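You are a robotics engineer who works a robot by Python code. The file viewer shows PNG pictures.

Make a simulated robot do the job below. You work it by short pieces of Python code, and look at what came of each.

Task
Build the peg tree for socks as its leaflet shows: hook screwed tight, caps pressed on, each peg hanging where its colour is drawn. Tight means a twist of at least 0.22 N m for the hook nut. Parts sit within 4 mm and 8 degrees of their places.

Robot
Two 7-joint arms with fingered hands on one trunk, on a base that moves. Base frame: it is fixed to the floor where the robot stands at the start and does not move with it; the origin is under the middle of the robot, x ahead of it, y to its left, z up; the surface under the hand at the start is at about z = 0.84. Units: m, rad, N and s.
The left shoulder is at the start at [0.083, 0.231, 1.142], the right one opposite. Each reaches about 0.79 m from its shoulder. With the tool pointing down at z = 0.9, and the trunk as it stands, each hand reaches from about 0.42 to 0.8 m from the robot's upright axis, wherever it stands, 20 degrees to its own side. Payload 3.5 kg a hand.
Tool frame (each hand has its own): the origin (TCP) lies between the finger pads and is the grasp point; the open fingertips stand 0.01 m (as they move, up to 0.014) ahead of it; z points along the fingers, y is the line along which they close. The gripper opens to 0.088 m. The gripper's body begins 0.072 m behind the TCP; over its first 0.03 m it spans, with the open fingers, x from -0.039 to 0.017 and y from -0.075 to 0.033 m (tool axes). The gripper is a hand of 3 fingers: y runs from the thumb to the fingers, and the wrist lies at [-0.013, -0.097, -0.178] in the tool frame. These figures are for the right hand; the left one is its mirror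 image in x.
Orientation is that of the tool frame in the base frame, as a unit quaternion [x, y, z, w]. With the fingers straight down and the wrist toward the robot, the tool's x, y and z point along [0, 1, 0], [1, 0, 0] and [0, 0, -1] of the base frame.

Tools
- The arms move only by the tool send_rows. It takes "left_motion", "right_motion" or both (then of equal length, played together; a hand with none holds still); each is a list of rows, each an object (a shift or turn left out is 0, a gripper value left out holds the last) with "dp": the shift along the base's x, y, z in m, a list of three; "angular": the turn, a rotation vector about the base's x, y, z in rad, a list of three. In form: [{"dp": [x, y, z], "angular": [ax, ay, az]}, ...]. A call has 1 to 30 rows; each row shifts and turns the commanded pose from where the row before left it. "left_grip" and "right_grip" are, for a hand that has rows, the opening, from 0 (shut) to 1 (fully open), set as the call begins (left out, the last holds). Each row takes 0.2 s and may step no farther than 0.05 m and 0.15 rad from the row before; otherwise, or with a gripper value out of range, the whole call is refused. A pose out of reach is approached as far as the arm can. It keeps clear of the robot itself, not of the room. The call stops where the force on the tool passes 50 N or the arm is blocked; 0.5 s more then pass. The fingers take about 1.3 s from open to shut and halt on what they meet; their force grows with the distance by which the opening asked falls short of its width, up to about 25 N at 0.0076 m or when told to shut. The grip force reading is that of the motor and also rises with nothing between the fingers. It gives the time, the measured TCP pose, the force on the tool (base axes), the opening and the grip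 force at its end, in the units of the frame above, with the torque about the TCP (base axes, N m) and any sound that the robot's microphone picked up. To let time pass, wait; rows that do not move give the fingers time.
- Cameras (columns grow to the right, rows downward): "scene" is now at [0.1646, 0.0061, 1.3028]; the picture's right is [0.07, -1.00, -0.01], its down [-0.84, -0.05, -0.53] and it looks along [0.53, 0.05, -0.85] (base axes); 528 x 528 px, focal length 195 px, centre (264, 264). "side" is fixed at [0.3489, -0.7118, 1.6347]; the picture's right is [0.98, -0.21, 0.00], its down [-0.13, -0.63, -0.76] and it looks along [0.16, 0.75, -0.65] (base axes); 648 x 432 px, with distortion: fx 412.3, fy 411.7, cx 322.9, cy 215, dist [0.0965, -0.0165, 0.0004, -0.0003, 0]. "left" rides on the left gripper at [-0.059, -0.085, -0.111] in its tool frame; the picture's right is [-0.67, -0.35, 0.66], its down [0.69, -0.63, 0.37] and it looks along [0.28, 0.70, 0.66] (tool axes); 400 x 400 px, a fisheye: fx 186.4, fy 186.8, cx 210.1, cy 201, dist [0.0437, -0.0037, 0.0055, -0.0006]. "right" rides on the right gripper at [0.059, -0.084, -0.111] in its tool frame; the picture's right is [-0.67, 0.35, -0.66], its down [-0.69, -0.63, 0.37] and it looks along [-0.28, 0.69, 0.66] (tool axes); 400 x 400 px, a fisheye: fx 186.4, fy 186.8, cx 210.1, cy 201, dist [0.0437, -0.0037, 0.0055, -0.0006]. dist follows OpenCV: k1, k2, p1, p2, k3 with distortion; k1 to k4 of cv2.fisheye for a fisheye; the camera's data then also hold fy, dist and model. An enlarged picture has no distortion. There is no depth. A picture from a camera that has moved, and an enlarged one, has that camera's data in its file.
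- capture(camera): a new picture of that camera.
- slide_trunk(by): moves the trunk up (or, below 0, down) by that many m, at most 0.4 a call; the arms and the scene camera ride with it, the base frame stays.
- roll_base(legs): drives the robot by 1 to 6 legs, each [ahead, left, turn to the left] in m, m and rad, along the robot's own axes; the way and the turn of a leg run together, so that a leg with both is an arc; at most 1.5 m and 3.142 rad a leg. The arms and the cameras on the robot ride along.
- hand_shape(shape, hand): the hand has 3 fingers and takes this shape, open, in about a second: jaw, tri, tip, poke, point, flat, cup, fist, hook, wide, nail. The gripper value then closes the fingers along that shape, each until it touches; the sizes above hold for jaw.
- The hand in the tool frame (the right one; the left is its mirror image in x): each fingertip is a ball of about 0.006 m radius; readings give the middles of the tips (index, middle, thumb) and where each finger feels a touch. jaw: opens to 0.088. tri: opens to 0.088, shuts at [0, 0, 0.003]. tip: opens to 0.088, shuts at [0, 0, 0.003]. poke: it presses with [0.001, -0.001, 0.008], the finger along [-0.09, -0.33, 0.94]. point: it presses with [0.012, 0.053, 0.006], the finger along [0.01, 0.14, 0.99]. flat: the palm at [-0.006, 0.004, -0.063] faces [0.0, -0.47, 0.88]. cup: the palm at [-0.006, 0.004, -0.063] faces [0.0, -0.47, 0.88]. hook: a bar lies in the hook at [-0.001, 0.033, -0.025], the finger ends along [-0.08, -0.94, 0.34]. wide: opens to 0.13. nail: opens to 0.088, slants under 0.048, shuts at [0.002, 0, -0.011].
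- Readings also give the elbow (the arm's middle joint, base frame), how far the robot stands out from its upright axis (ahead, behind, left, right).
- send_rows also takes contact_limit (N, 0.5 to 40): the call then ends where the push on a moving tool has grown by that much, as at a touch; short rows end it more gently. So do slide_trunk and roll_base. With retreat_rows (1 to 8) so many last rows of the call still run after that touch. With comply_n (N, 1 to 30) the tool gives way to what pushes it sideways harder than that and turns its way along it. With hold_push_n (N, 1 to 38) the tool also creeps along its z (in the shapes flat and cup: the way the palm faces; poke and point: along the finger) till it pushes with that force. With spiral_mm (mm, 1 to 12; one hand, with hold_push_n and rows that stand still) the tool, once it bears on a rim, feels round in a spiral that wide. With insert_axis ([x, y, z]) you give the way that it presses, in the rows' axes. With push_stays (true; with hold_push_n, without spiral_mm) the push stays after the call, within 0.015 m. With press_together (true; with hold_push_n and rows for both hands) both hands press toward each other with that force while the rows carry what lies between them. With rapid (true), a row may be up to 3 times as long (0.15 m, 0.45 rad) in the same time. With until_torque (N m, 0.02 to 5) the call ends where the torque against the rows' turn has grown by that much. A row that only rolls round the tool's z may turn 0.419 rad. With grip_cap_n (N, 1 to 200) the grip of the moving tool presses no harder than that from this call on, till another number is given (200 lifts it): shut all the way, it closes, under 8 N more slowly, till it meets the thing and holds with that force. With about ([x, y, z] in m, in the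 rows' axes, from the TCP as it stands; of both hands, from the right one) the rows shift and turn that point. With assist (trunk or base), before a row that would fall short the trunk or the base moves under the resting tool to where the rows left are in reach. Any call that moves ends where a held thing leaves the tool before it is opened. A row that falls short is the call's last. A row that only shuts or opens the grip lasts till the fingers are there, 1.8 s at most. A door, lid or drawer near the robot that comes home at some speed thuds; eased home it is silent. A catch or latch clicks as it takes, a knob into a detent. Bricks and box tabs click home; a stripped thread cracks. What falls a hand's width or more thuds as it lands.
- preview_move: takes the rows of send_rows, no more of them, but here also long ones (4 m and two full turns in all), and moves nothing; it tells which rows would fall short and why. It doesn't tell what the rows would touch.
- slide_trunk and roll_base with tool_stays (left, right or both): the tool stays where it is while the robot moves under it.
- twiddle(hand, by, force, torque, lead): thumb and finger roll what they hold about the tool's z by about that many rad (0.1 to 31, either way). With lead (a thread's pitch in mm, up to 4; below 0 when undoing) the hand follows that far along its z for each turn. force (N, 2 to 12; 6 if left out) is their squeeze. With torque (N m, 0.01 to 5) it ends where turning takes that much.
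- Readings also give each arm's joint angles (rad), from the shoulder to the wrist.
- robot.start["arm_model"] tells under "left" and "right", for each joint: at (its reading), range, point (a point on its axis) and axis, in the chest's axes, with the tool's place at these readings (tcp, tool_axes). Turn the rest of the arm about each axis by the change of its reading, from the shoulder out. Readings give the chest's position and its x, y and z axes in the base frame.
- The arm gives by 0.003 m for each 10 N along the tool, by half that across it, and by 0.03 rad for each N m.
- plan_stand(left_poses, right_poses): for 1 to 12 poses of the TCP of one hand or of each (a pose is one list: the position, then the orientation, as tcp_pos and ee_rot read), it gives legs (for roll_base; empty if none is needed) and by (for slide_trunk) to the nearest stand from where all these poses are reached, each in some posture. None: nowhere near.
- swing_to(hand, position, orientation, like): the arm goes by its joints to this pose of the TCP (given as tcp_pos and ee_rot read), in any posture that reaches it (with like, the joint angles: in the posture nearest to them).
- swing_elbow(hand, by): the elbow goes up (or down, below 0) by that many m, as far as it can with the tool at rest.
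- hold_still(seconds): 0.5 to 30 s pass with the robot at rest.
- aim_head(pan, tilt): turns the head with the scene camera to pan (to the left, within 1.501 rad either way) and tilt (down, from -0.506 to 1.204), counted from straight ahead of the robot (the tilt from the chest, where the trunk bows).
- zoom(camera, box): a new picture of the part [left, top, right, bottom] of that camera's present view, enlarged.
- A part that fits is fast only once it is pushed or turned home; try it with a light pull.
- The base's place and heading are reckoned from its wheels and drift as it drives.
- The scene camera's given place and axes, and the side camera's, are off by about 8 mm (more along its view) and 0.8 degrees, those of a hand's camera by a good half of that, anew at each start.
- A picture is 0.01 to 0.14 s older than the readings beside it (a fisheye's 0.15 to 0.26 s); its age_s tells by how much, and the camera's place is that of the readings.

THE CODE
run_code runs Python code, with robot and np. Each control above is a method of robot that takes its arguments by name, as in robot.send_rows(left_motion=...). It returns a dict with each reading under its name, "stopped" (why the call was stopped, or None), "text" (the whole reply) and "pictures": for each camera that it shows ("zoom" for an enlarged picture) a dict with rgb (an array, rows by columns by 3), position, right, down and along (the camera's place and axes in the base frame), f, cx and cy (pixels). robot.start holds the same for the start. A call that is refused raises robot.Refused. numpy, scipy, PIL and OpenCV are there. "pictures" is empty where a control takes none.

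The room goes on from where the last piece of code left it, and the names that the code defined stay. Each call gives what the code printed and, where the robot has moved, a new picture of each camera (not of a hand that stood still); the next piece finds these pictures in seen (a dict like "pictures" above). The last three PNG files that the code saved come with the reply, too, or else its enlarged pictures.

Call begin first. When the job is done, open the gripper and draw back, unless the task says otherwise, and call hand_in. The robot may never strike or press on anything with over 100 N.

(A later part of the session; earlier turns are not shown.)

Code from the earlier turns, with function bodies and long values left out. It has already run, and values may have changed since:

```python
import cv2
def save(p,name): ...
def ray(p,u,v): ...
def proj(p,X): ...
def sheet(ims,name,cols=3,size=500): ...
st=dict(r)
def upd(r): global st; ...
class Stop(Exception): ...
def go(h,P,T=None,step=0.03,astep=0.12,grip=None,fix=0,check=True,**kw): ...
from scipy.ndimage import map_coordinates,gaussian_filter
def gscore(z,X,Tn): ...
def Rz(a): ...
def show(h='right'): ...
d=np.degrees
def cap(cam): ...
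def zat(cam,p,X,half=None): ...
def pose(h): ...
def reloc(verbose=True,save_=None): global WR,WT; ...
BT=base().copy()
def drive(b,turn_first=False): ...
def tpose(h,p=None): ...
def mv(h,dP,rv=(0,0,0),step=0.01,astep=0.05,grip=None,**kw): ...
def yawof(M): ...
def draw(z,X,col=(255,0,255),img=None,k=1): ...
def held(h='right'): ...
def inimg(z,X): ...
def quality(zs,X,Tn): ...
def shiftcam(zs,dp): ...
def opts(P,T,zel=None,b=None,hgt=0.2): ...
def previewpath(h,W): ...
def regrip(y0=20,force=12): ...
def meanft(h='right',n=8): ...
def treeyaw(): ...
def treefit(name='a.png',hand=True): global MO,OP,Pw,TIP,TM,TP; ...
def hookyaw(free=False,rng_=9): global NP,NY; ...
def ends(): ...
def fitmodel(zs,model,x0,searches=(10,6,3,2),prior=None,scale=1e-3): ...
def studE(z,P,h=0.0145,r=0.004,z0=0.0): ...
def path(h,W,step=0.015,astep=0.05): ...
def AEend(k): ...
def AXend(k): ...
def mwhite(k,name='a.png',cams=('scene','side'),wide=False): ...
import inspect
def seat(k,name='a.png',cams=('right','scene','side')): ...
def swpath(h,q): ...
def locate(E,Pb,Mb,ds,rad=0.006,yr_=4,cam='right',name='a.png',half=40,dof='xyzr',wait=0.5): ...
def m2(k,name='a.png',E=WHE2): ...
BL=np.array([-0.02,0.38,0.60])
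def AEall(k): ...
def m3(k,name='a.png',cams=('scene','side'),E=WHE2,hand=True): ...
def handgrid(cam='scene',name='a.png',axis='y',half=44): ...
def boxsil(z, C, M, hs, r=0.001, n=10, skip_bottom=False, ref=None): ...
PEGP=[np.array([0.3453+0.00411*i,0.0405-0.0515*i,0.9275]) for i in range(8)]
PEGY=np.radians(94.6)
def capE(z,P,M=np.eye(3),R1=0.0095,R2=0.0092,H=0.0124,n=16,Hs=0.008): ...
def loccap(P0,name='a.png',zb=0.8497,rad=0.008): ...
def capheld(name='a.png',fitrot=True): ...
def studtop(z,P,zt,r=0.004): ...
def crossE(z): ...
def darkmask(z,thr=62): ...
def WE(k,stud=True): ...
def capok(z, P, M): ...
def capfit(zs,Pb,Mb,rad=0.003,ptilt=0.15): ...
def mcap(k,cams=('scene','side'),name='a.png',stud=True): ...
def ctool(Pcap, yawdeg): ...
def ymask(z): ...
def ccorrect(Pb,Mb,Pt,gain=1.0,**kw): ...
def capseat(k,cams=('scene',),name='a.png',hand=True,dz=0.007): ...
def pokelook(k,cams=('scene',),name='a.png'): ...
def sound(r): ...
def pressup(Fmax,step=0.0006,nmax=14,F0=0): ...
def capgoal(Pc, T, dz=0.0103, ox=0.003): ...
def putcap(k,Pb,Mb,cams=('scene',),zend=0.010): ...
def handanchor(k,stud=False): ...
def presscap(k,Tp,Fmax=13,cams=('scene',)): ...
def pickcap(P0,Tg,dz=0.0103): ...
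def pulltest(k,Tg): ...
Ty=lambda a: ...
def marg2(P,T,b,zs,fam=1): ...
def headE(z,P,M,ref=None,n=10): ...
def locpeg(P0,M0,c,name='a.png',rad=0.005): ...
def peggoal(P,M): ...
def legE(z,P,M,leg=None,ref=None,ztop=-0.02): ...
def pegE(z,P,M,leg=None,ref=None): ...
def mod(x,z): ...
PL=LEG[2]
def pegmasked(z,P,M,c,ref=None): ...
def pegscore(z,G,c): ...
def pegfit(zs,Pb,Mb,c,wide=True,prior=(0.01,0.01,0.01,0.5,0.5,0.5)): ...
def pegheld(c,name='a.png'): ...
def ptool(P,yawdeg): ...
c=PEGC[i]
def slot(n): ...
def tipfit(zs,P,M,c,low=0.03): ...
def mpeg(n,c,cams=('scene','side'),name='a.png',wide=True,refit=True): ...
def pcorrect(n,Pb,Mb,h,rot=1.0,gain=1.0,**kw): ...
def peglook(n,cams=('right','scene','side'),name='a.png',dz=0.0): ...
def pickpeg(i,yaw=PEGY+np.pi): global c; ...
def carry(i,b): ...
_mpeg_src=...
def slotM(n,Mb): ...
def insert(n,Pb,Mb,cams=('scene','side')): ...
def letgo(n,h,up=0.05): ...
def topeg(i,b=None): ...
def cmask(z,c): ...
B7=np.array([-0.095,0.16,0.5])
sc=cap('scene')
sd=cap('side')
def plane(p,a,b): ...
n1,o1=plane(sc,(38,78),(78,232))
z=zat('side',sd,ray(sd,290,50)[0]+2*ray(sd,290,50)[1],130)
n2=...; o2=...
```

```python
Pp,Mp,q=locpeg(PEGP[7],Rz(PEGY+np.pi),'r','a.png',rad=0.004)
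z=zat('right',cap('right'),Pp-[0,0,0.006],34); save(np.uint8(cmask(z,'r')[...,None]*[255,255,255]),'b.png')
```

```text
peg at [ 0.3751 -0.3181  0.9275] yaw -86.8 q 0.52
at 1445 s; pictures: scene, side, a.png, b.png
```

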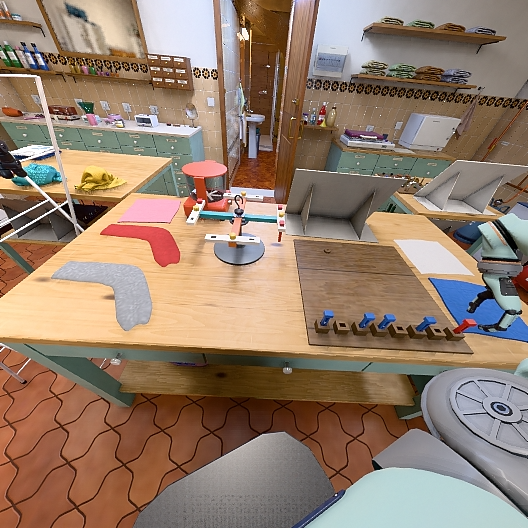

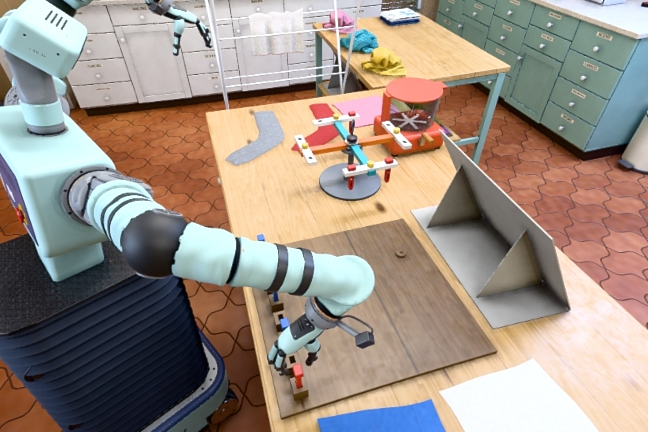

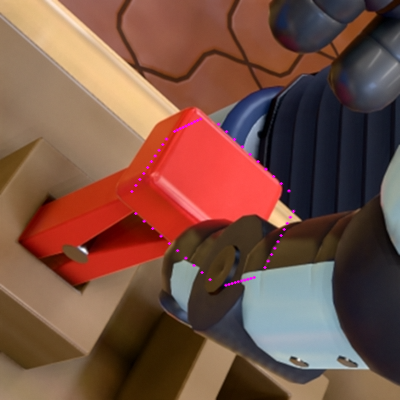

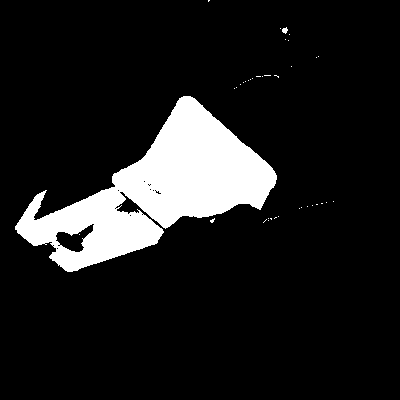

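```python
def locpeg(P0,M0,c,name='a.png',rad=0.005):
    upd(robot.hold_still(seconds=0.5)); z=zat('right',cap('right'),P0-[0,0,0.006],34); m=cmask(z,c); y=cv2.GaussianBlur(m.astype(np.float32),(0,0),1.5)
    g=np.arange(-rad,rad+1e-6,0.00033); G=[P0+[a,b,0] for a in g for b in g]; X,Tn=headE(z,P0,M0); uv0=proj(z,X); t=proj(z,X+1e-4*Tn)-uv0; t/=np.linalg.norm(t,axis=1,keepdims=True); nn=np.stack([-t[:,1],t[:,0]],1); nn*=np.sign(np.sum(nn*(uv0-proj(z,P0-[0,0,0.006])),1))[:,None]
    uv=proj(z,np.vstack([X+P-P0 for P in G])); nn=np.tile(nn,(len(G),1)); f=lambda a:map_coordinates(y,[a[:,1],a[:,0]],order=1,mode='nearest')
    sc=(f(uv-3*nn)-f(uv+3*nn)).reshape(len(G),-1); j=int(np.argmax(sc.mean(1))); P=G[j]; q=round(float((sc[j]>0.5).mean()),2)
    print('peg at',P,'q',q)
    if name: save(draw(z,headE(z,P,M0)[0]),name)
    return P,M0,q
Pp,Mp,q=locpeg(PEGP[7],Rz(PEGY+np.pi),'r','c.png',rad=0.004)
exec(inspect.getsource(pickpeg).replace('q>0.45','q>0.35'))
assert q>0.4 and np.linalg.norm(Pp-PEGP[7])<0.003
pickpeg(7)
```

```text
peg at [ 0.3747 -0.3181  0.9275] q 0.32
Traceback (most recent call last):
  File "code211", line 11, in <module>
    assert q>0.4 and np.linalg.norm(Pp-PEGP[7])<0.003
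           ^^^^^^^^^^^^^^^^^^^^^^^^^^^^^^^^^^^^^^^^^^
AssertionError
at 1445 s; pictures: scene, side, c.png
```

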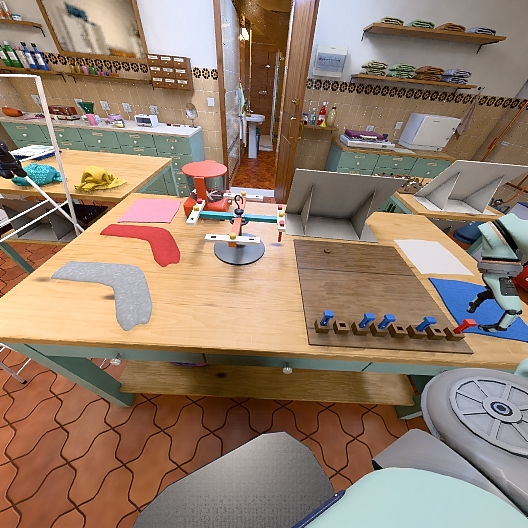

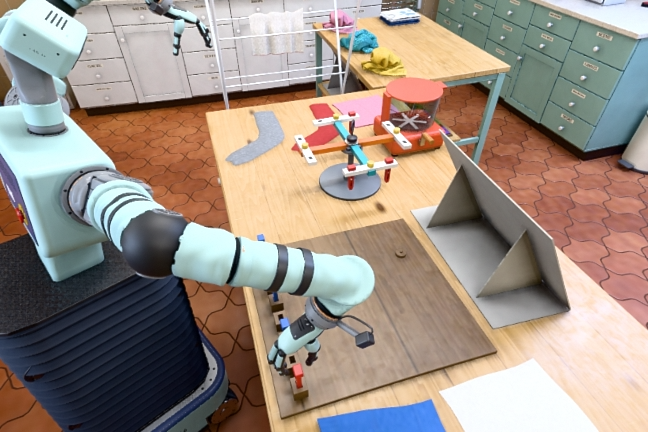

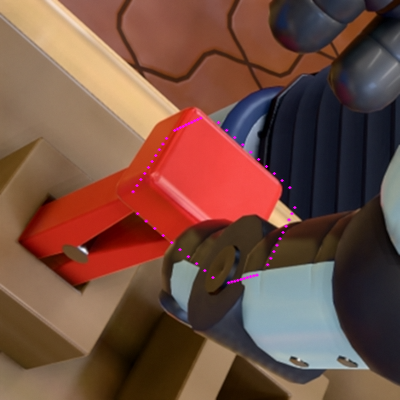

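```python
M0=Rz(PEGY+np.pi); P0=PEGP[7]; z=zat('right',cap('right'),P0-[0,0,0.006],34); y=cv2.GaussianBlur(cmask(z,'r').astype(np.float32),(0,0),1.5)
ims=[draw(z,headE(z,P0+[0,dy,0],M0)[0]) for dy in(0,-0.001,-0.002)]+[np.uint8(y[...,None]*[255,255,255])]
sheet(ims,'a.png',cols=4); print(tpose('right')[0],z['position'])
```

```text
[ 0.3733 -0.323   0.9445] [ 0.4607 -0.3694  1.0548]
at 1445 s; pictures: a.png
```

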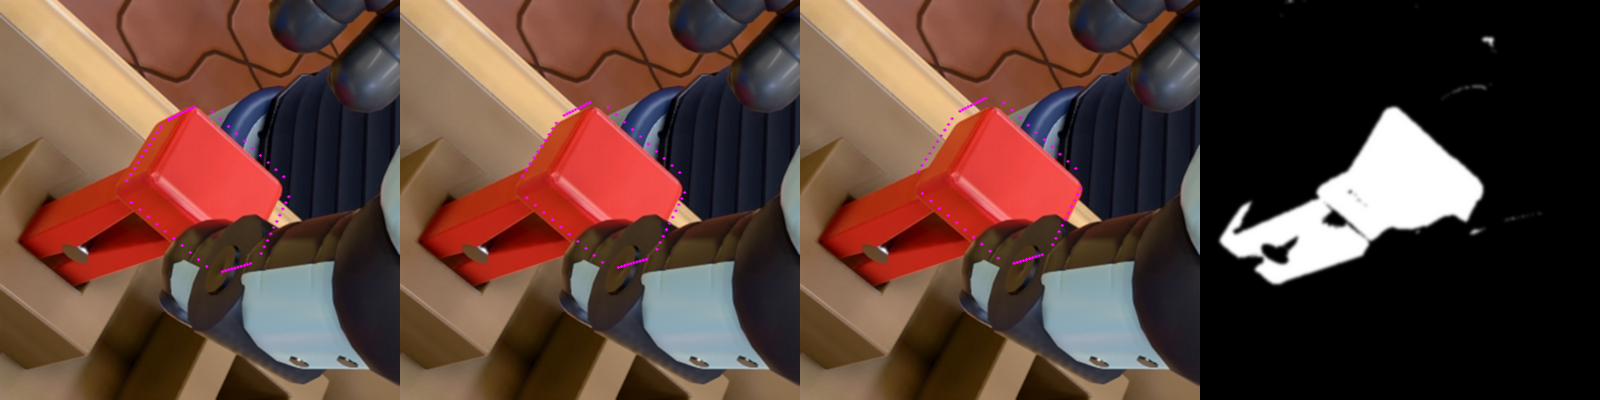

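```python
def cmask(z,c):
    hsv=cv2.cvtColor(z['rgb'],cv2.COLOR_RGB2HSV); h,s,v=[hsv[...,i].astype(int) for i in range(3)]
    return ((((h<=4)|(h>=172))&(s>95))|((h<=8)&(s>180)))&(v>55) if c=='r' else ((h>=100)&(h<=118)&(s>80)&(v>55))
Pp,Mp,q=locpeg(PEGP[7],Rz(PEGY+np.pi),'r','c.png',rad=0.004)
assert q>0.45 and np.linalg.norm(Pp-PEGP[7])<0.003
pickpeg(7)
```

```text
peg at [ 0.3754 -0.321   0.9275] q 0.53
peg at [ 0.3753 -0.3207  0.9275] q 0.48
peg at [ 0.3746 -0.3224  0.9275] q 0.48
peg at [ 0.3736 -0.3214  0.9275] q 0.78
(array([ 1.9, -0.2,  2.2]), array([ 0.06, -0.16, -0.15]))
None (array([-0.4, -0.3, -2. ]), array([-0.16, -0.32, -0.17]))
(5.8 9.4 3.3) (-9.1 10.7 3.7) (-0.5 -14.7 2.8) gf 9.0 [-0.03, -0.07, 0.5]
peg held off [-2.  -2.  -1.5] rot [0.67 1.17 1.1 ] {'inl': 0.97, 'n': 75, 'med': 0.16}
at 1457 s; pictures: scene, right, side, c.png, a.png, b.png
```

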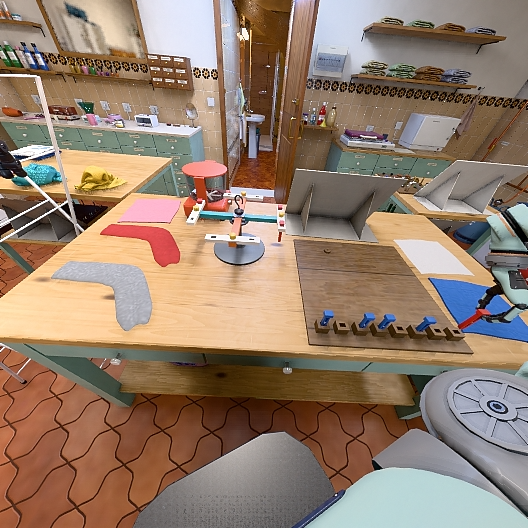

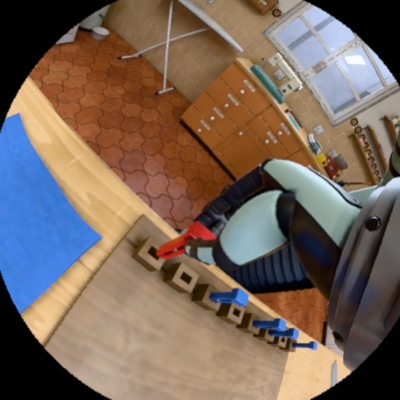

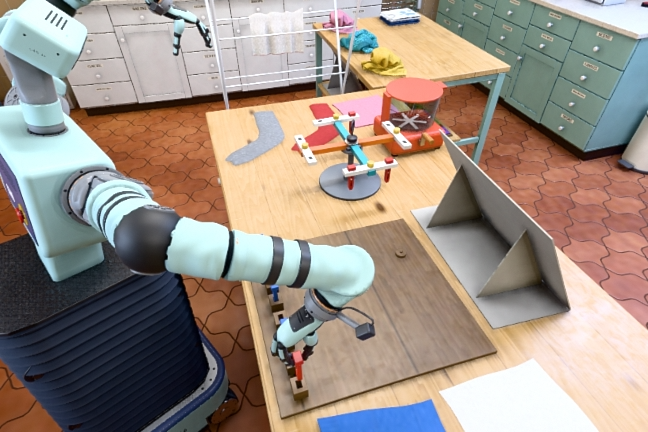

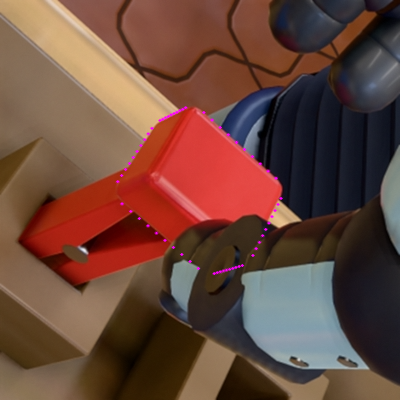

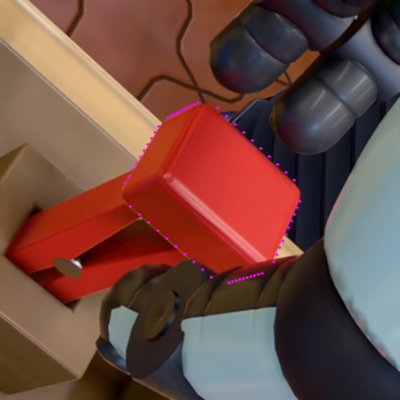

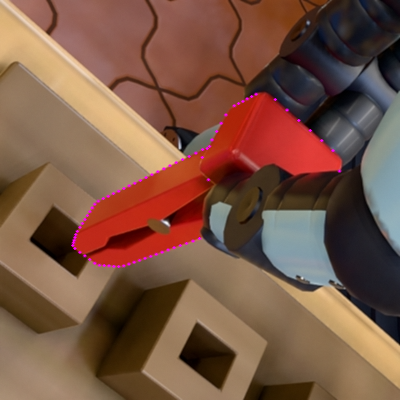

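```python
W=[ptool((0.42,-0.30,0.975),-180),ptool((0.43,-0.2,1.01),-200),ptool((0.42,-0.09,1.05),-215),ptool((0.42,-0.04,1.115),-232)]
print(previewpath('right',W)); path('right',W,step=0.02); drive(BL); reloc(); print(held()[0])
n='L-'; S,Mw=slot(n); ys=d(yawof(Mw))+90-360
W=[ptool((0.53,0.36,1.12),-245),ptool(S+[-0.01,-0.005,PL+0.035],ys),ptool(S+[0,0,PL+0.014],ys)]
print(previewpath('right',W)); path('right',W); upd(robot.swing_elbow(hand='right',by=0.03)); show()
Pb,Mb,e=mpeg(n,c)
```

```text
every row is in reach
   q [1.025, 1.986, -1.333, 1.248, -2.086, 2.545, -1.012] elbow z 1.2216
   q [1.133, 1.997, -1.237, 1.421, -1.845, 2.555, -0.401] elbow z 1.2257
   q [1.264, 1.967, -1.112, 1.627, -1.464, 2.297, 0.391] elbow z 1.2261
   q [1.36, 1.951, -0.988, 1.635, -1.326, 2.187, 0.894] elbow z 1.2279
reloc mm,deg [-2.3 -1.2] -0.25 {'inl': 0.23, 'n': 1935, 'med': 0.36} base [-0.0228  0.3751  0.6019]
[0.516  0.2316 1.1145]
every row is in reach
   q [1.447, 1.682, -0.89, 1.684, -1.304, 1.775, 1.689] elbow z 1.2052
   q [1.557, 1.382, -0.941, 1.51, -1.546, 1.583, 2.176] elbow z 1.1933
   q [1.508, 1.37, -0.944, 1.499, -1.541, 1.534, 2.157] elbow z 1.1836
tcp [0.5903, 0.4526, 1.0851] F [0.2, -0.8, -0.6] Tq [0.01, 0.0, -0.02] w 0.0089 gf 8.8 tips [[0.0055, 0.0091, 0.0044], [-0.0096, 0.01, 0.004], [-0.0011, -0.0136, 0.003]] q [1.681, 1.421, -1.213, 1.508, -1.379, 1.415, 2.147] elbow [0.4483, 0.1178, 1.2105] stop None
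   right_touch: [[0.0054, 0.0047, 0.0044], [-0.0094, 0.0062, 0.004], [0.0, -0.0106, 0.0034]]
anchor [1.1 1.  1. ] 0.79 scene [-0.1  1.5  0.2] 0.91 side [ 1.4 -0.3  0.1] 0.91 baryaw 0.03 pitch 0.04 
  tip [ 0.9  2.8 14.8] [0.98, 1.0, 0.79] (whole [ 1.   2.8 15. ] ) head [ 0.5  1.1 92.5] rot [ 1.2 -0.4  2.1] {'inl': 0.93, 'n': 233, 'med': 0.3} | held off [-2.3 -1.8 -1.8] rot [2.03 0.83 3.18]
at 1475 s; pictures: scene, right, left, side, a.png
```

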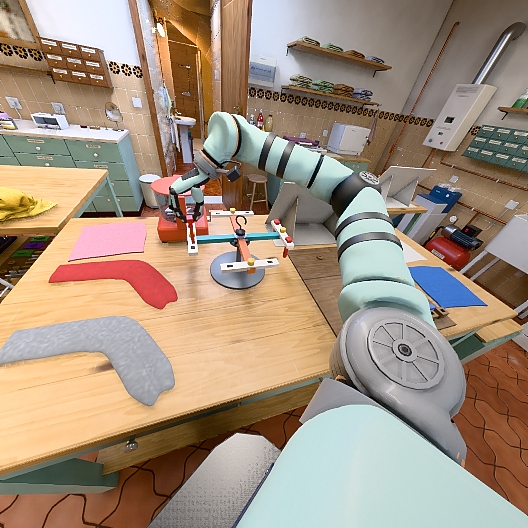

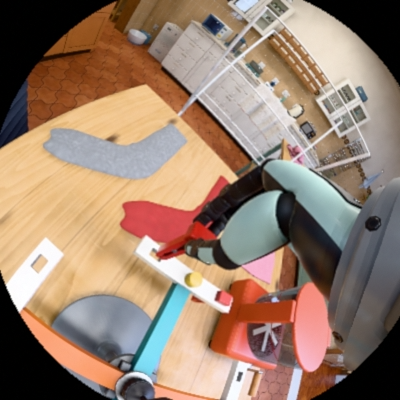

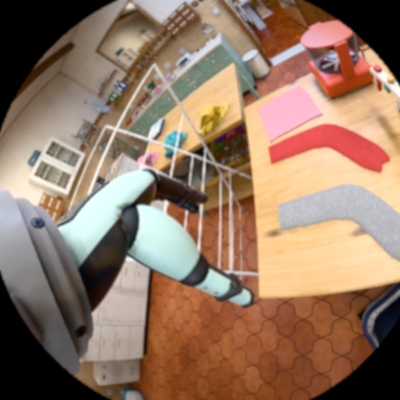

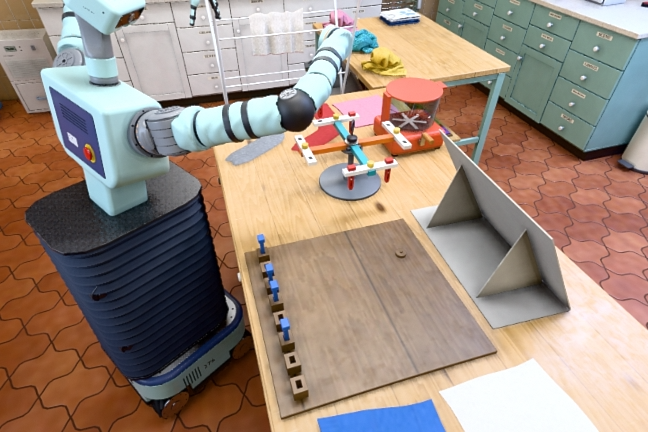

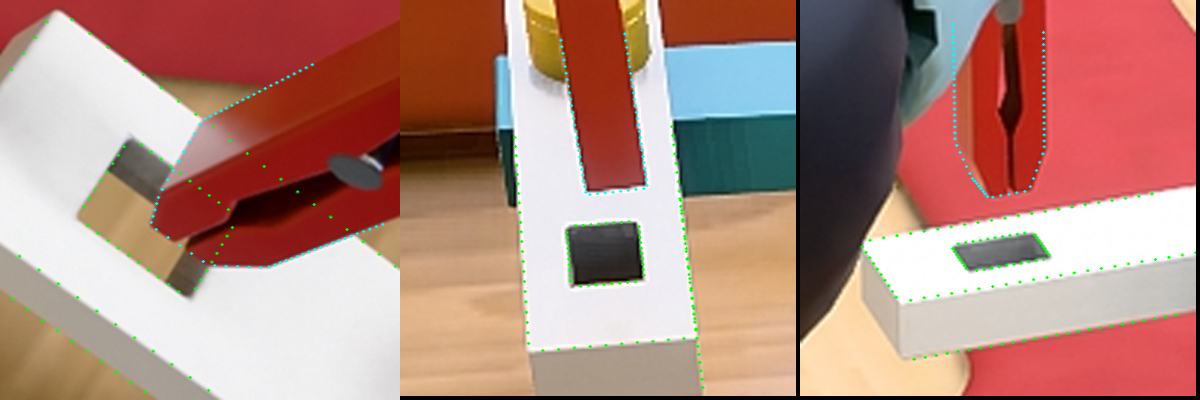

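```python
h=insert(n,Pb,Mb); show()
```

```text
anchor [ 0.5 -0.5  0.7] 0.4 scene [-0.1  1.5  0.1] 0.84 side [ 1.5 -0.3  0.1] 0.86 baryaw -0.02 pitch 0.01 
  tip [-3.2 -2.   3.9] [0.37, 0.63, 0.43] (whole [-3.3 -2.   3.6] ) head [-0.8 -0.2 81.6] rot [-1.4  1.7 -7.4] {'inl': 0.47, 'n': 105, 'med': 0.67} | held off [-2.6  0.1 -0.6] rot [-0.03  2.31 -4.28]
anchor [1.3 1.5 0.7] 0.77 scene [-0.1  1.6  0.2] 0.81 side [ 1.5 -0.3  0.1] 0.86 baryaw -0.07 pitch 0.01 
  tip [ 1.3 -1.4  4.5] [0.95, 1.0, 0.76] (whole [ 1.4 -1.3  4.6] ) head [ 2.2 -0.1 82.3] rot [-1.   0.7  1. ] {'inl': 0.87, 'n': 224, 'med': 0.34} | held off [-1.9 -2.6 -2.3] rot [0.54 1.22 4.13]
anchor [-1.5  2.   1.1] 0.69 scene [-0.   1.6  0.3] 0.84 side [ 1.5 -0.3  0.1] 0.84 baryaw 0.11 pitch -0.03 
  tip [1.5 2.7 4.3] [0.95, 0.97, 0.83] (whole [1.5 2.6 4.3] ) head [ 2.1 -0.2 82. ] rot [2.1 0.4 0.1] {'inl': 0.8, 'n': 207, 'med': 0.28} | held off [-1.9 -1.4 -1.7] rot [3.66 1.18 3.2 ]
anchor [0.5 1.2 1.1] 0.78 scene [-0.   1.6  0.3] 0.82 side [ 1.5 -0.3  0.1] 0.84 baryaw -0.02 pitch 0.01 
  tip [-0.2 -1.   3.5] [0.97, 1.0, 0.78] (whole [-0.1 -0.9  3.5] ) head [ 1.1 -1.2 81.3] rot [0.2 0.9 0. ] {'inl': 0.9, 'n': 230, 'med': 0.33} | held off [-1.4 -2.5 -2.7] rot [1.74 1.5  3.14]
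anchor [0.6 1.2 1.2] 0.78 scene [-0.   1.5  0.2] 0.81 side [ 1.5 -0.3  0.1] 0.84 baryaw -0.01 pitch 0.03 
  tip [-0.2 -1.   3.5] [0.95, 1.0, 0.78] (whole [-0.2 -1.   3.5] ) head [ 1.  -1.2 81.3] rot [ 0.2  0.9 -0.1] {'inl': 0.9, 'n': 228, 'med': 0.33} | held off [-1.5 -2.4 -2.6] rot [1.71 1.48 2.98]
Traceback (most recent call last):
  File "code215", line 1, in <module>
    h=insert(n,Pb,Mb); show()
  File "code199", line 7, in insert
    else: raise Stop('not aligned')
          ^^^^^^^^^^^^^^^^^^^^^^^^^
Stop: not aligned
at 1482 s; pictures: scene, right, side, a.png
```

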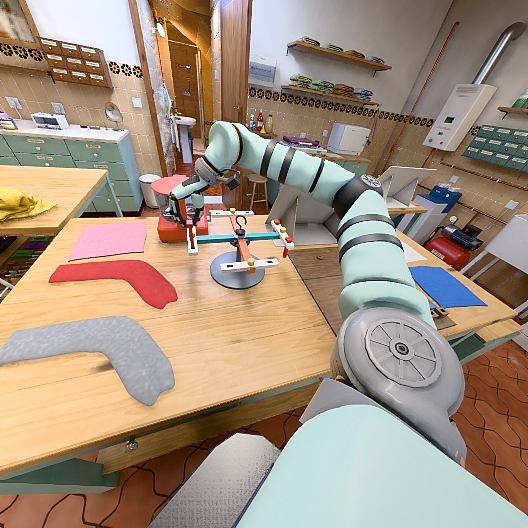

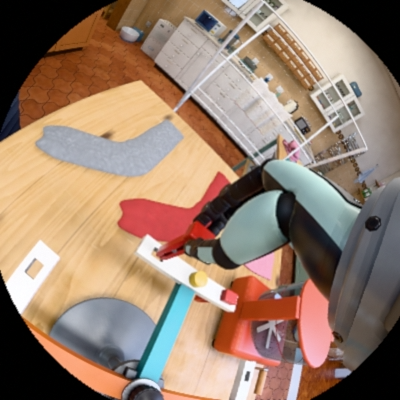

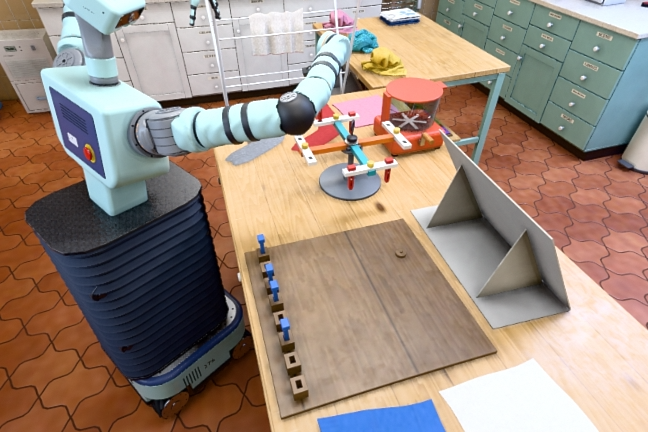

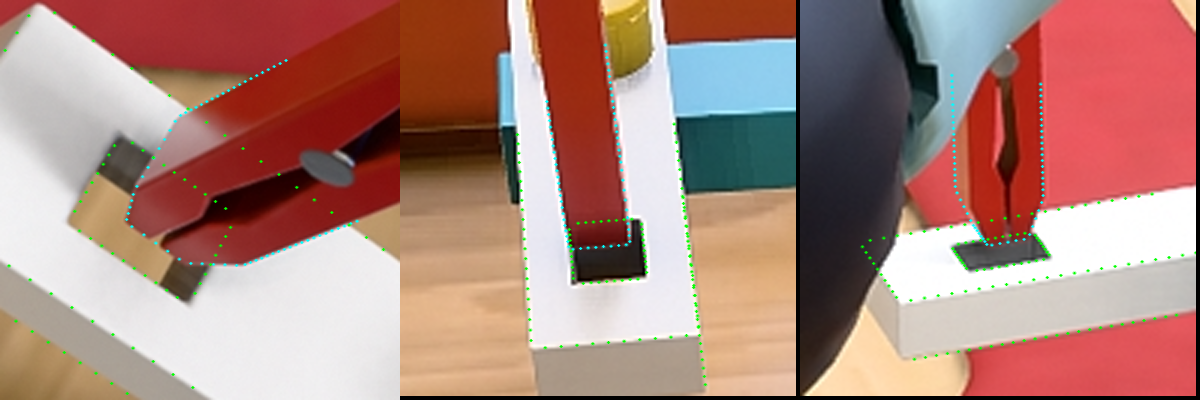

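```python
def insert(n,Pb,Mb,cams=('scene','side'),first=True,nit=8):
    if first: pcorrect(n,Pb,Mb,0.0045,0.8); assert not st['stopped'],st['stopped']
    for it in range(nit):
        Pb,Mb,e=mpeg(n,c,cams)
        if abs(e[1])<0.0005 and abs(e[0])<0.0022: break
        Ms=slotM(n,Mb); dv=Ms@np.array([-0.6*e[0]*(abs(e[0])>0.001),-np.clip(0.55*e[1],-0.0012,0.0012),0]); dv[2]=np.clip(0.003-e[2],-0.0005,0.002)
        mv('right',dv,step=0.001,contact_limit=2); assert not st['stopped'],st['stopped']
    else: raise Stop('not aligned')
    P0=tpose('right')[0]; h0=(Pb-slot(n)[0])[2]
    mv('right',(0,0,-0.012-e[2]),step=0.001,contact_limit=1.8); dd=tpose('right')[0]-P0; print(st['stopped'],np.round(dd*1e3,1),st['right_force'])
    if st['stopped']: peglook(n,name='b.png',dz=0.02); raise Stop('caught at tip z %.1f'%((e[2]+dd[2])*1e3))
    mv('right',(0,0,0.0145-(h0+dd[2])),step=0.002,contact_limit=2); dd=tpose('right')[0]-P0; print(st['stopped'],np.round(dd*1e3,1),st['right_force'],'head',round((h0+dd[2])*1e3,1))
    peglook(n,name='b.png'); return h0+dd[2]
h=insert(n,Pb,Mb,first=False); show()
```

```text
anchor [-2.2 -1.8  0.8] 0.35 scene [-0.1  1.5  0.2] 0.8 side [ 1.5 -0.3  0.1] 0.84 baryaw 0.00 pitch 0.03 
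  tip [2.9 3.4 0. ]  (whole [2.9 3.4 0. ] ) head [ 3.9  2.1 77.8] rot [ 1.   0.7 -1.6] {'inl': 0.7, 'n': 130, 'med': 0.25} | held off [-2.3 -0.7 -0.2] rot [2.4  1.39 1.5 ]
anchor [-2.   1.8  1.6] 0.72 scene [-0.1  1.5  0.2] 0.81 side [ 1.5 -0.3  0.1] 0.85 baryaw -0.03 pitch 0.10 
  tip [-2.1 -0.4  4.8] [1.0, 0.98, 0.86] (whole [-2.  -0.4  4.9] ) head [-2.5 -1.7 82.6] rot [ 0.9 -0.3  2. ] {'inl': 0.95, 'n': 240, 'med': 0.24} | held off [-2.5 -1.7 -1.6] rot [2.41 0.32 5.06]
None [ -2.2   0.  -16.8] [-0.2, 0.0, -0.1]
None [ -1.5  -0.4 -69.9] [-0.5, 0.2, -0.2] head 12.6
tcp [0.5912, 0.4534, 1.0059] F [-0.4, -0.2, -1.3] Tq [-0.01, -0.01, 0.0] w 0.0093 gf 9.2 tips [[0.0059, 0.0094, 0.0038], [-0.0093, 0.0112, 0.0043], [-0.0011, -0.0142, 0.0013]] q [1.497, 1.426, -1.208, 1.609, -1.365, 1.166, 2.229] elbow [0.4506, 0.1056, 1.1807] stop None
   left_mean force: [0.04, 0.34, -0.2]
   right_mean force: [0.03, -0.23, -0.22]
   right_touch: [[0.0058, 0.0048, 0.004], [-0.0107, 0.0075, 0.003], [-0.001, -0.0107, 0.0029]]
at 1494 s; pictures: scene, right, side, a.png, b.png
```

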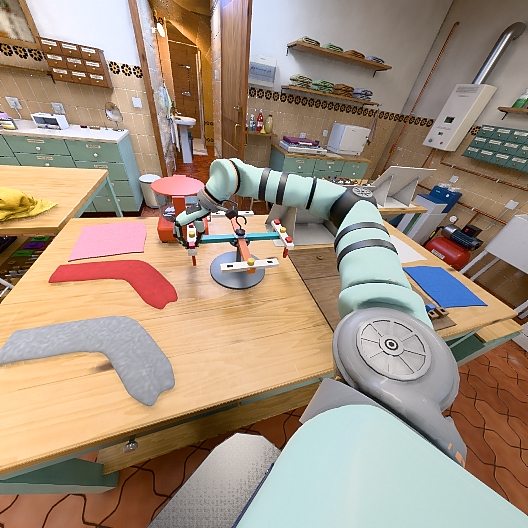

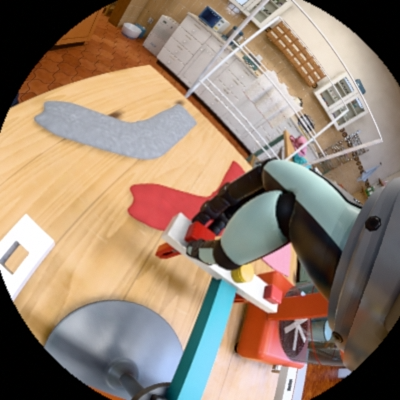

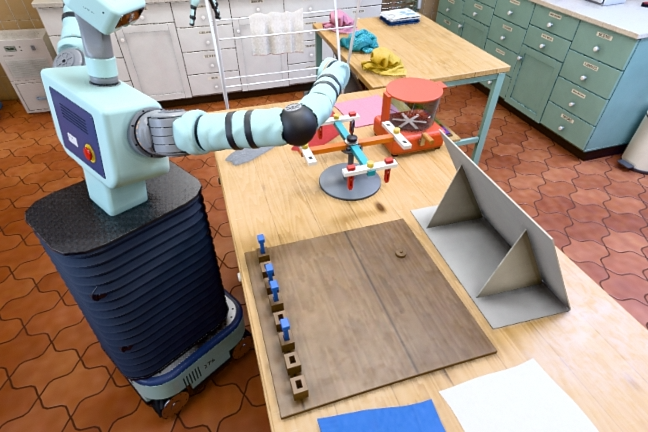

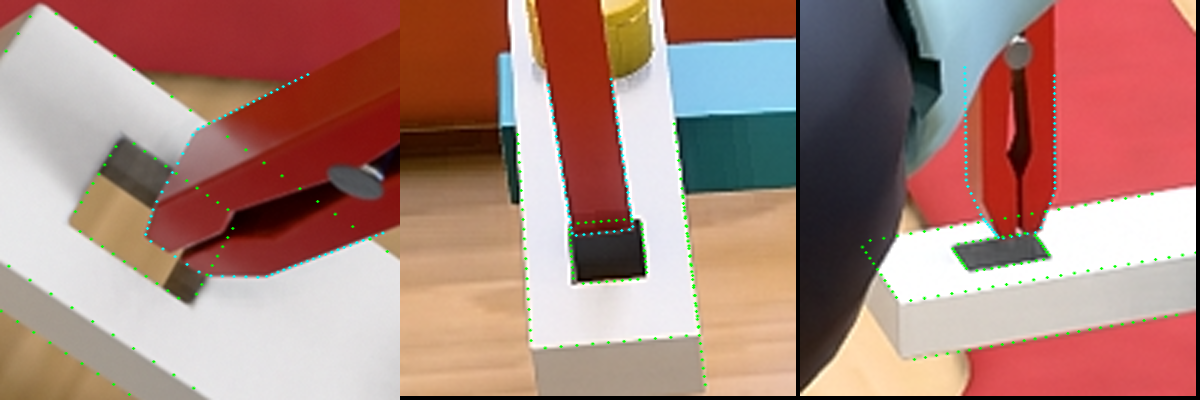

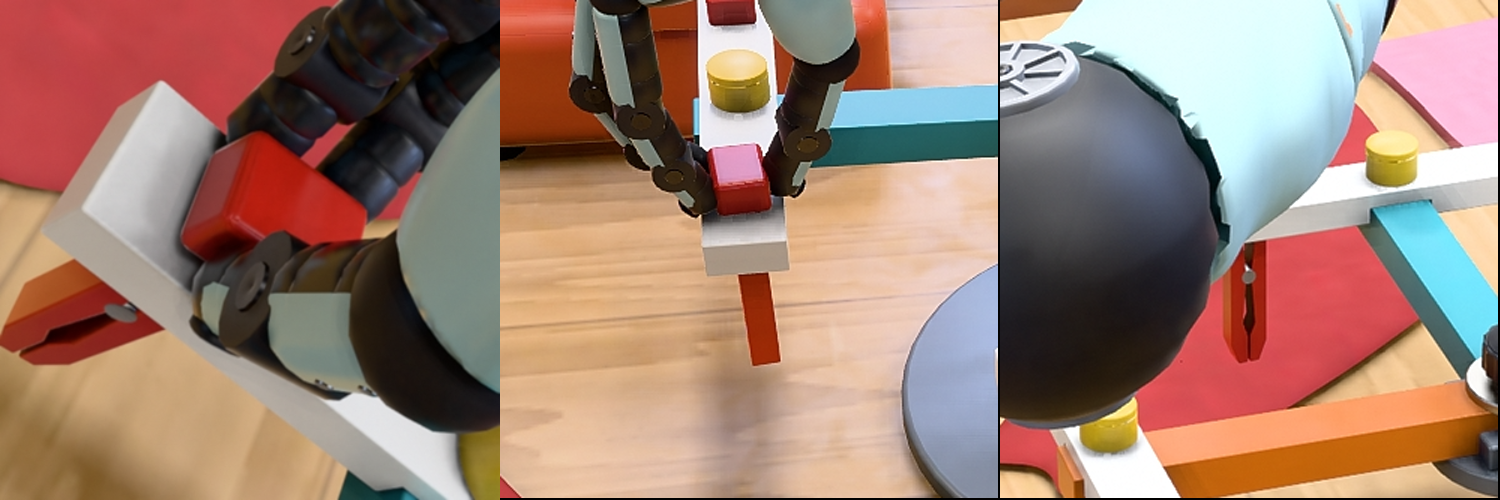

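```python
def anchorH(zs,za,AE):
    Es={id(z):AE(z) for z in za}; m=lambda x,z:(Es[id(z)][0]+x,Es[id(z)][1]); g=np.arange(-0.004,0.0041,0.0005); x00=np.array([0,-0.001,-0.0005])
    G_=[x00+[a,b,0] for a in g for b in g]; s=np.zeros(len(G_))
    for z in za:
        X,Tn=Es[id(z)]; k_=inimg(z,X); X,Tn=X[k_],Tn[k_]; s+=gscore(z,np.vstack([X+x for x in G_]),np.tile(Tn,(len(G_),1))).reshape(len(G_),-1).sum(1)
    res=[]
    for j in list(np.argsort(-s)[:5])+[len(G_)//2]:
        x,info=fitmodel(za,m,G_[j],(4,2),prior=np.array([0.001]*3)); res.append((quality(za,*m(x,za[0])),x))
    q,x=max(res,key=lambda r:r[0]); shiftcam({id(z):z for z in list(zs)+list(za)}.values(),-x); return -x,q
exec(_mpeg_src.replace("anchor2(zh,za,WE(kk,False),False)","anchorH(zh,za,WE(kk,False))"))
letgo(n,h)
path('right',[((0.57,0.45,1.10),Ty(-258)),((0.52,0.36,1.11),Ty(-238)),((0.51,0.22,1.10),Ty(-222))],step=0.02)
B0=np.array([-0.11,0.25,0.45]); topeg(0,B0)
```

```text
None
   q [1.679, 1.461, -1.169, 1.55, -1.363, 1.508, 2.012] elbow z 1.212
   q [1.63, 1.698, -1.129, 1.702, -1.253, 1.78, 1.532] elbow z 1.2213
   q [1.506, 1.981, -1.176, 1.676, -1.354, 2.204, 0.766] elbow z 1.2314
reloc mm,deg [-1.1 -0.6] -0.01 {'inl': 0.3, 'n': 2540, 'med': 0.34} base [-0.1031  0.2512  0.4441]
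every row is in reach
   q [1.395, 1.744, -1.237, 1.78, -1.546, 2.21, 0.319] elbow z 1.2018
   q [1.351, 1.806, -1.269, 2.009, -1.665, 2.217, 0.087] elbow z 1.2057
at 1513 s; pictures: scene, right, left, side, a.png
```

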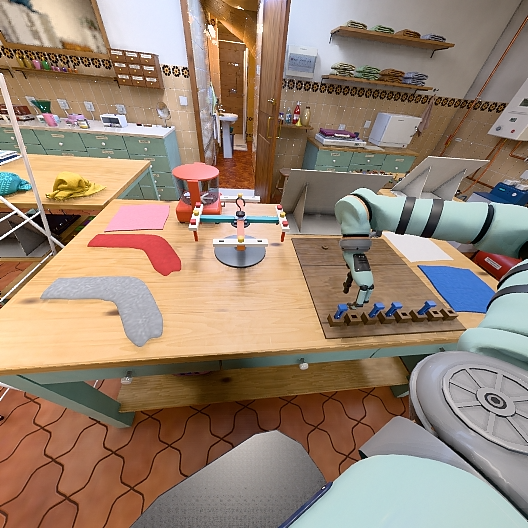

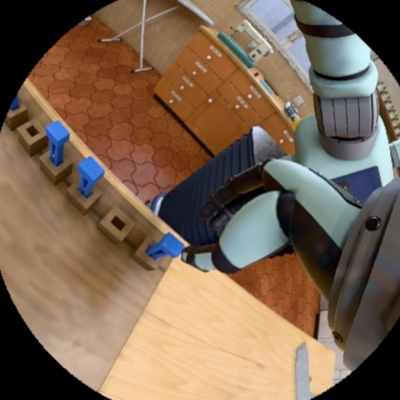

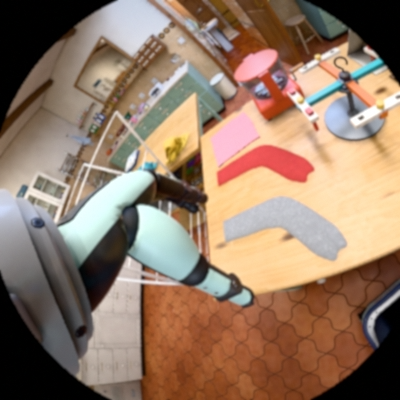

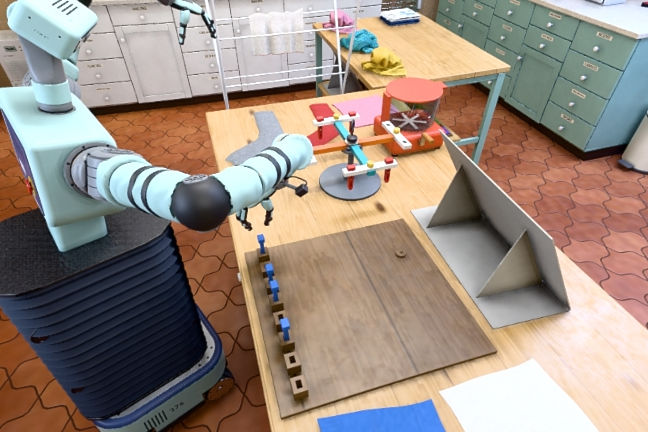

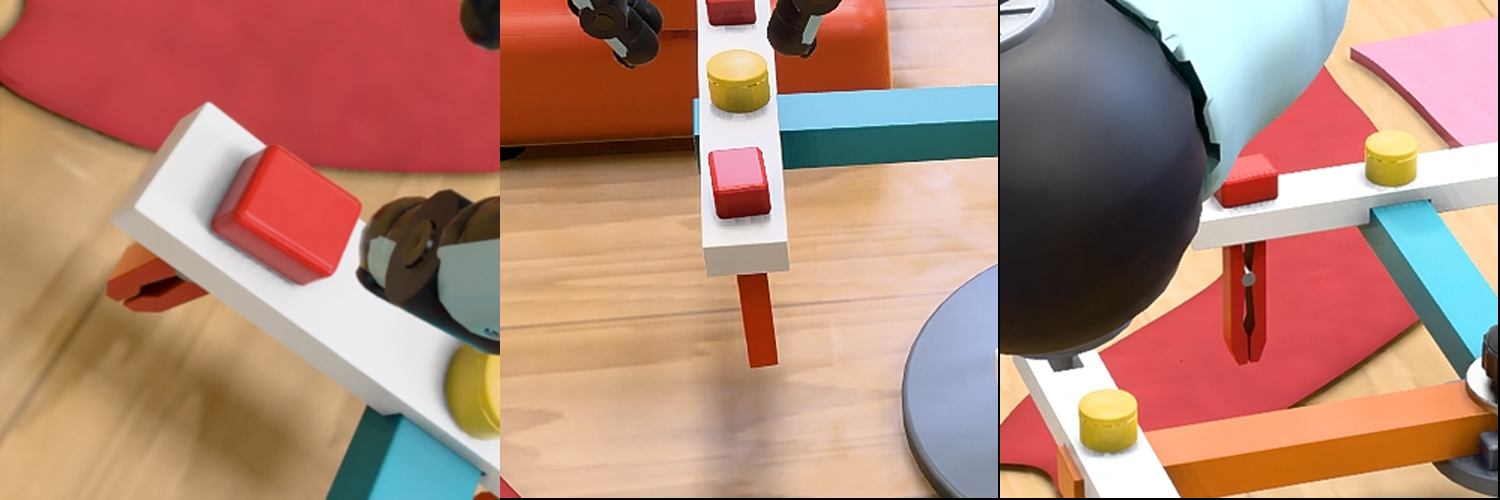

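```python
def cmask(z,c):
    hsv=cv2.cvtColor(z['rgb'],cv2.COLOR_RGB2HSV); h,s,v=[hsv[...,i].astype(int) for i in range(3)]
    return ((((h<=4)|(h>=172))&(s>95))|((h<=8)&(s>180)))&(v>55) if c=='r' else ((h>=100)&(h<=120)&(s>70)&(v>68))
pickpeg(0)
z=zat('right',cap('right'),held()[0]-[0,0,0.03],42); sheet([z['rgb'],np.uint8(cmask(z,'b')[...,None]*[255,255,255])],'c.png')
for n in('near+','near-'):
    S,Mw=slot(n); opts(*ptool(S+[0,0,PL+0.014],d(yawof(Mw))+90-360),b=BT,zel=1.15)
```

```text
peg at [0.3456 0.0408 0.9275] q 0.75
peg at [0.3459 0.0417 0.9275] q 0.53
peg at [0.3452 0.0411 0.9275] q 0.65
(array([ 1.6, -0.1, -1.5]), array([ 0.1 , -0.16,  0.02]))
None (array([ 0. , -0.8, -0.8]), array([0.12, 0.33, 0.17]))
(3.4 13.1 2.5) (-10.2 11.7 3.4) (0.3 -12.0 2.4) gf 8.7 [-0.12, -0.04, 0.01]
peg held off [-2.9  1.3 -0.4] rot [ 2.66 -0.06 -2.74] {'inl': 0.97, 'n': 75, 'med': 0.12}
   0.46 [ 2.12  0.94 -1.87  1.17 -1.34  2.4   0.1 ] [0.46 0.15 1.27]
   0.28 [ 2.24  0.9  -2.11  1.16 -2.58 -2.32 -1.39] [0.44 0.16 1.29]
   0.42 [ 2.17  1.26 -1.94  1.42 -1.46  2.45 -0.01] [0.45 0.06 1.28]
   0.15 [ 2.1   1.27 -1.83  1.42 -2.71 -2.5  -1.18] [0.45 0.05 1.27]
at 1525 s; pictures: scene, right, side, a.png, b.png, c.png
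```

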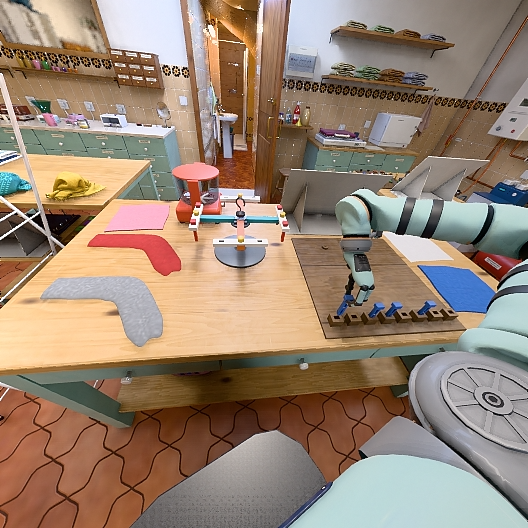

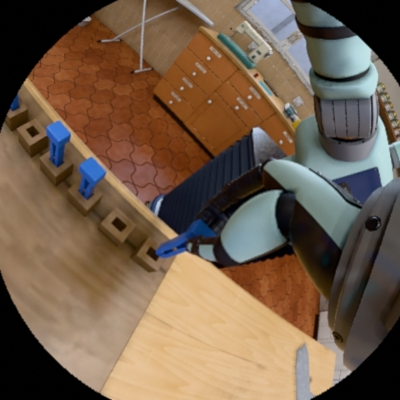

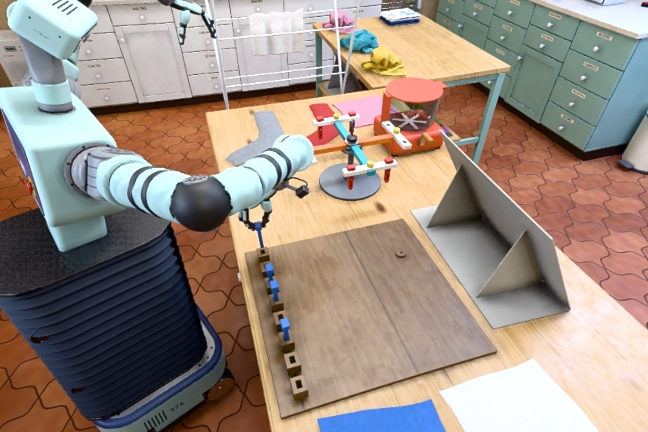

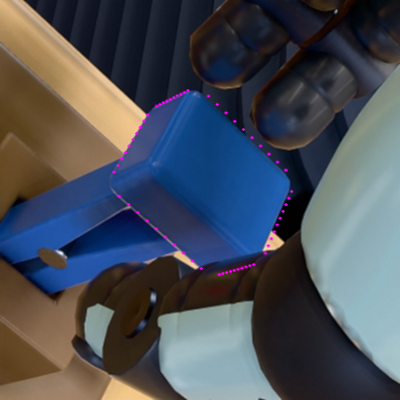

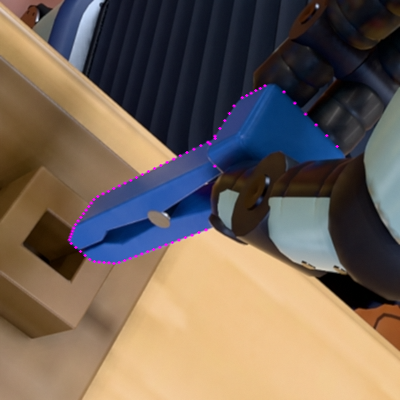

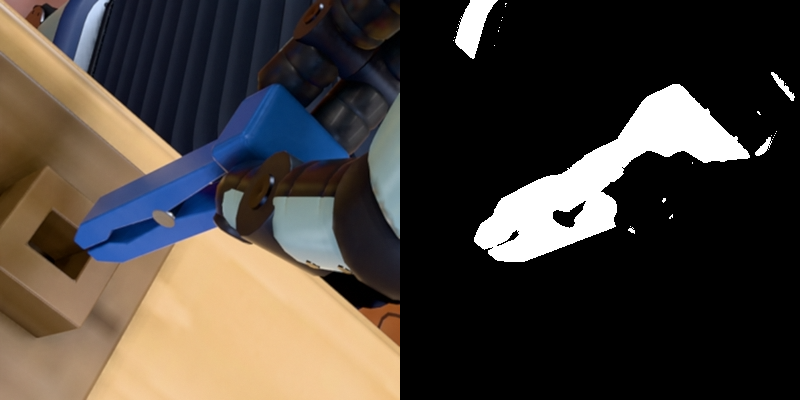

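```python
W=[ptool((0.39,0.045,0.99),-182),ptool((0.41,0.06,1.05),-205),ptool((0.41,0.08,1.11),-220)]
print(previewpath('right',W)); path('right',W,step=0.02); drive(BT); reloc(); print(held()[0])
n='near+'; S,Mw=slot(n); ys=d(yawof(Mw))+90-360
path('right',[ptool(S+[-0.01,-0.04,PL+0.035],-205)]); upd(robot.swing_elbow(hand='right',by=0.07)); show()
W=[ptool(S+[0,0,PL+0.025],ys),ptool(S+[0,0,PL+0.014],ys)]
print(previewpath('right',W)); path('right',W); show()
Pb,Mb,e=mpeg(n,c)
```

```text
every row is in reach
   q [1.398, 1.698, -1.271, 1.747, -1.803, 2.457, -0.094] elbow z 1.1972
   q [1.47, 1.716, -1.199, 1.613, -1.611, 2.436, 0.284] elbow z 1.2078
   q [1.531, 1.728, -1.086, 1.585, -1.496, 2.386, 0.644] elbow z 1.2161
reloc mm,deg [ 0.3 -1.3] -0.11 {'inl': 0.22, 'n': 1825, 'med': 0.31} base [-0.0069  0.2791  0.554 ]
[0.522  0.1594 1.1086]
   q [1.642, 1.237, -1.025, 1.503, -1.477, 2.197, 1.016] elbow z 1.1974
tcp [0.493, 0.3151, 1.1062] F [-0.1, 0.2, 1.2] Tq [0.01, -0.02, 0.0] w 0.0104 gf 8.4 tips [[0.0057, 0.0117, 0.0032], [-0.0085, 0.0121, 0.003], [-0.0001, -0.0119, 0.0034]] q [2.056, 1.299, -1.674, 1.51, -1.103, 1.957, 0.911] elbow [0.4436, 0.0371, 1.2672] stop None
   right_touch: [[0.0063, 0.0086, 0.0033], [-0.0083, 0.008, 0.0029], [0.0002, -0.0077, 0.0025]]
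every row is in reach
   q [2.105, 0.972, -1.799, 1.189, -1.419, 2.452, 0.106] elbow z 1.275
   q [2.075, 0.988, -1.775, 1.225, -1.391, 2.396, 0.154] elbow z 1.2667
tcp [0.5042, 0.3528, 1.0876] F [0.8, -0.4, -0.1] Tq [0.02, 0.05, -0.01] w 0.0103 gf 9.1 tips [[0.0047, 0.0115, 0.0034], [-0.0085, 0.0121, 0.003], [0.0006, -0.012, 0.0032]] q [2.075, 0.988, -1.775, 1.225, -1.391, 2.396, 0.154] elbow [0.4559, 0.13, 1.2667] stop None
   right_touch: [[0.0061, 0.0078, 0.0029], [-0.0086, 0.008, 0.0038], [-0.0002, -0.0079, 0.0036]]
   right joints allow a turn about the tool's z of: [1.92, -4.014]
anchor [-1.8  2.5 -0.2] 0.72 scene [-0.9  0.7 -0.9] 0.88 side [-0.8  0.6  0.9] 0.81 baryaw -0.28 pitch 0.25 
  tip [ 0.7 -3.1 16.3] [0.97, 0.98, 0.89] (whole [ 0.7 -3.2 16.1] ) head [ 1.3 -0.9 94. ] rot [-1.7  0.5  2.9] {'inl': 0.9, 'n': 167, 'med': 0.23} | held off [-1.5 -0.5 -2.4] rot [ 1.13  0.08 -0.15]
at 1543 s; pictures: scene, right, left, side, a.png
```

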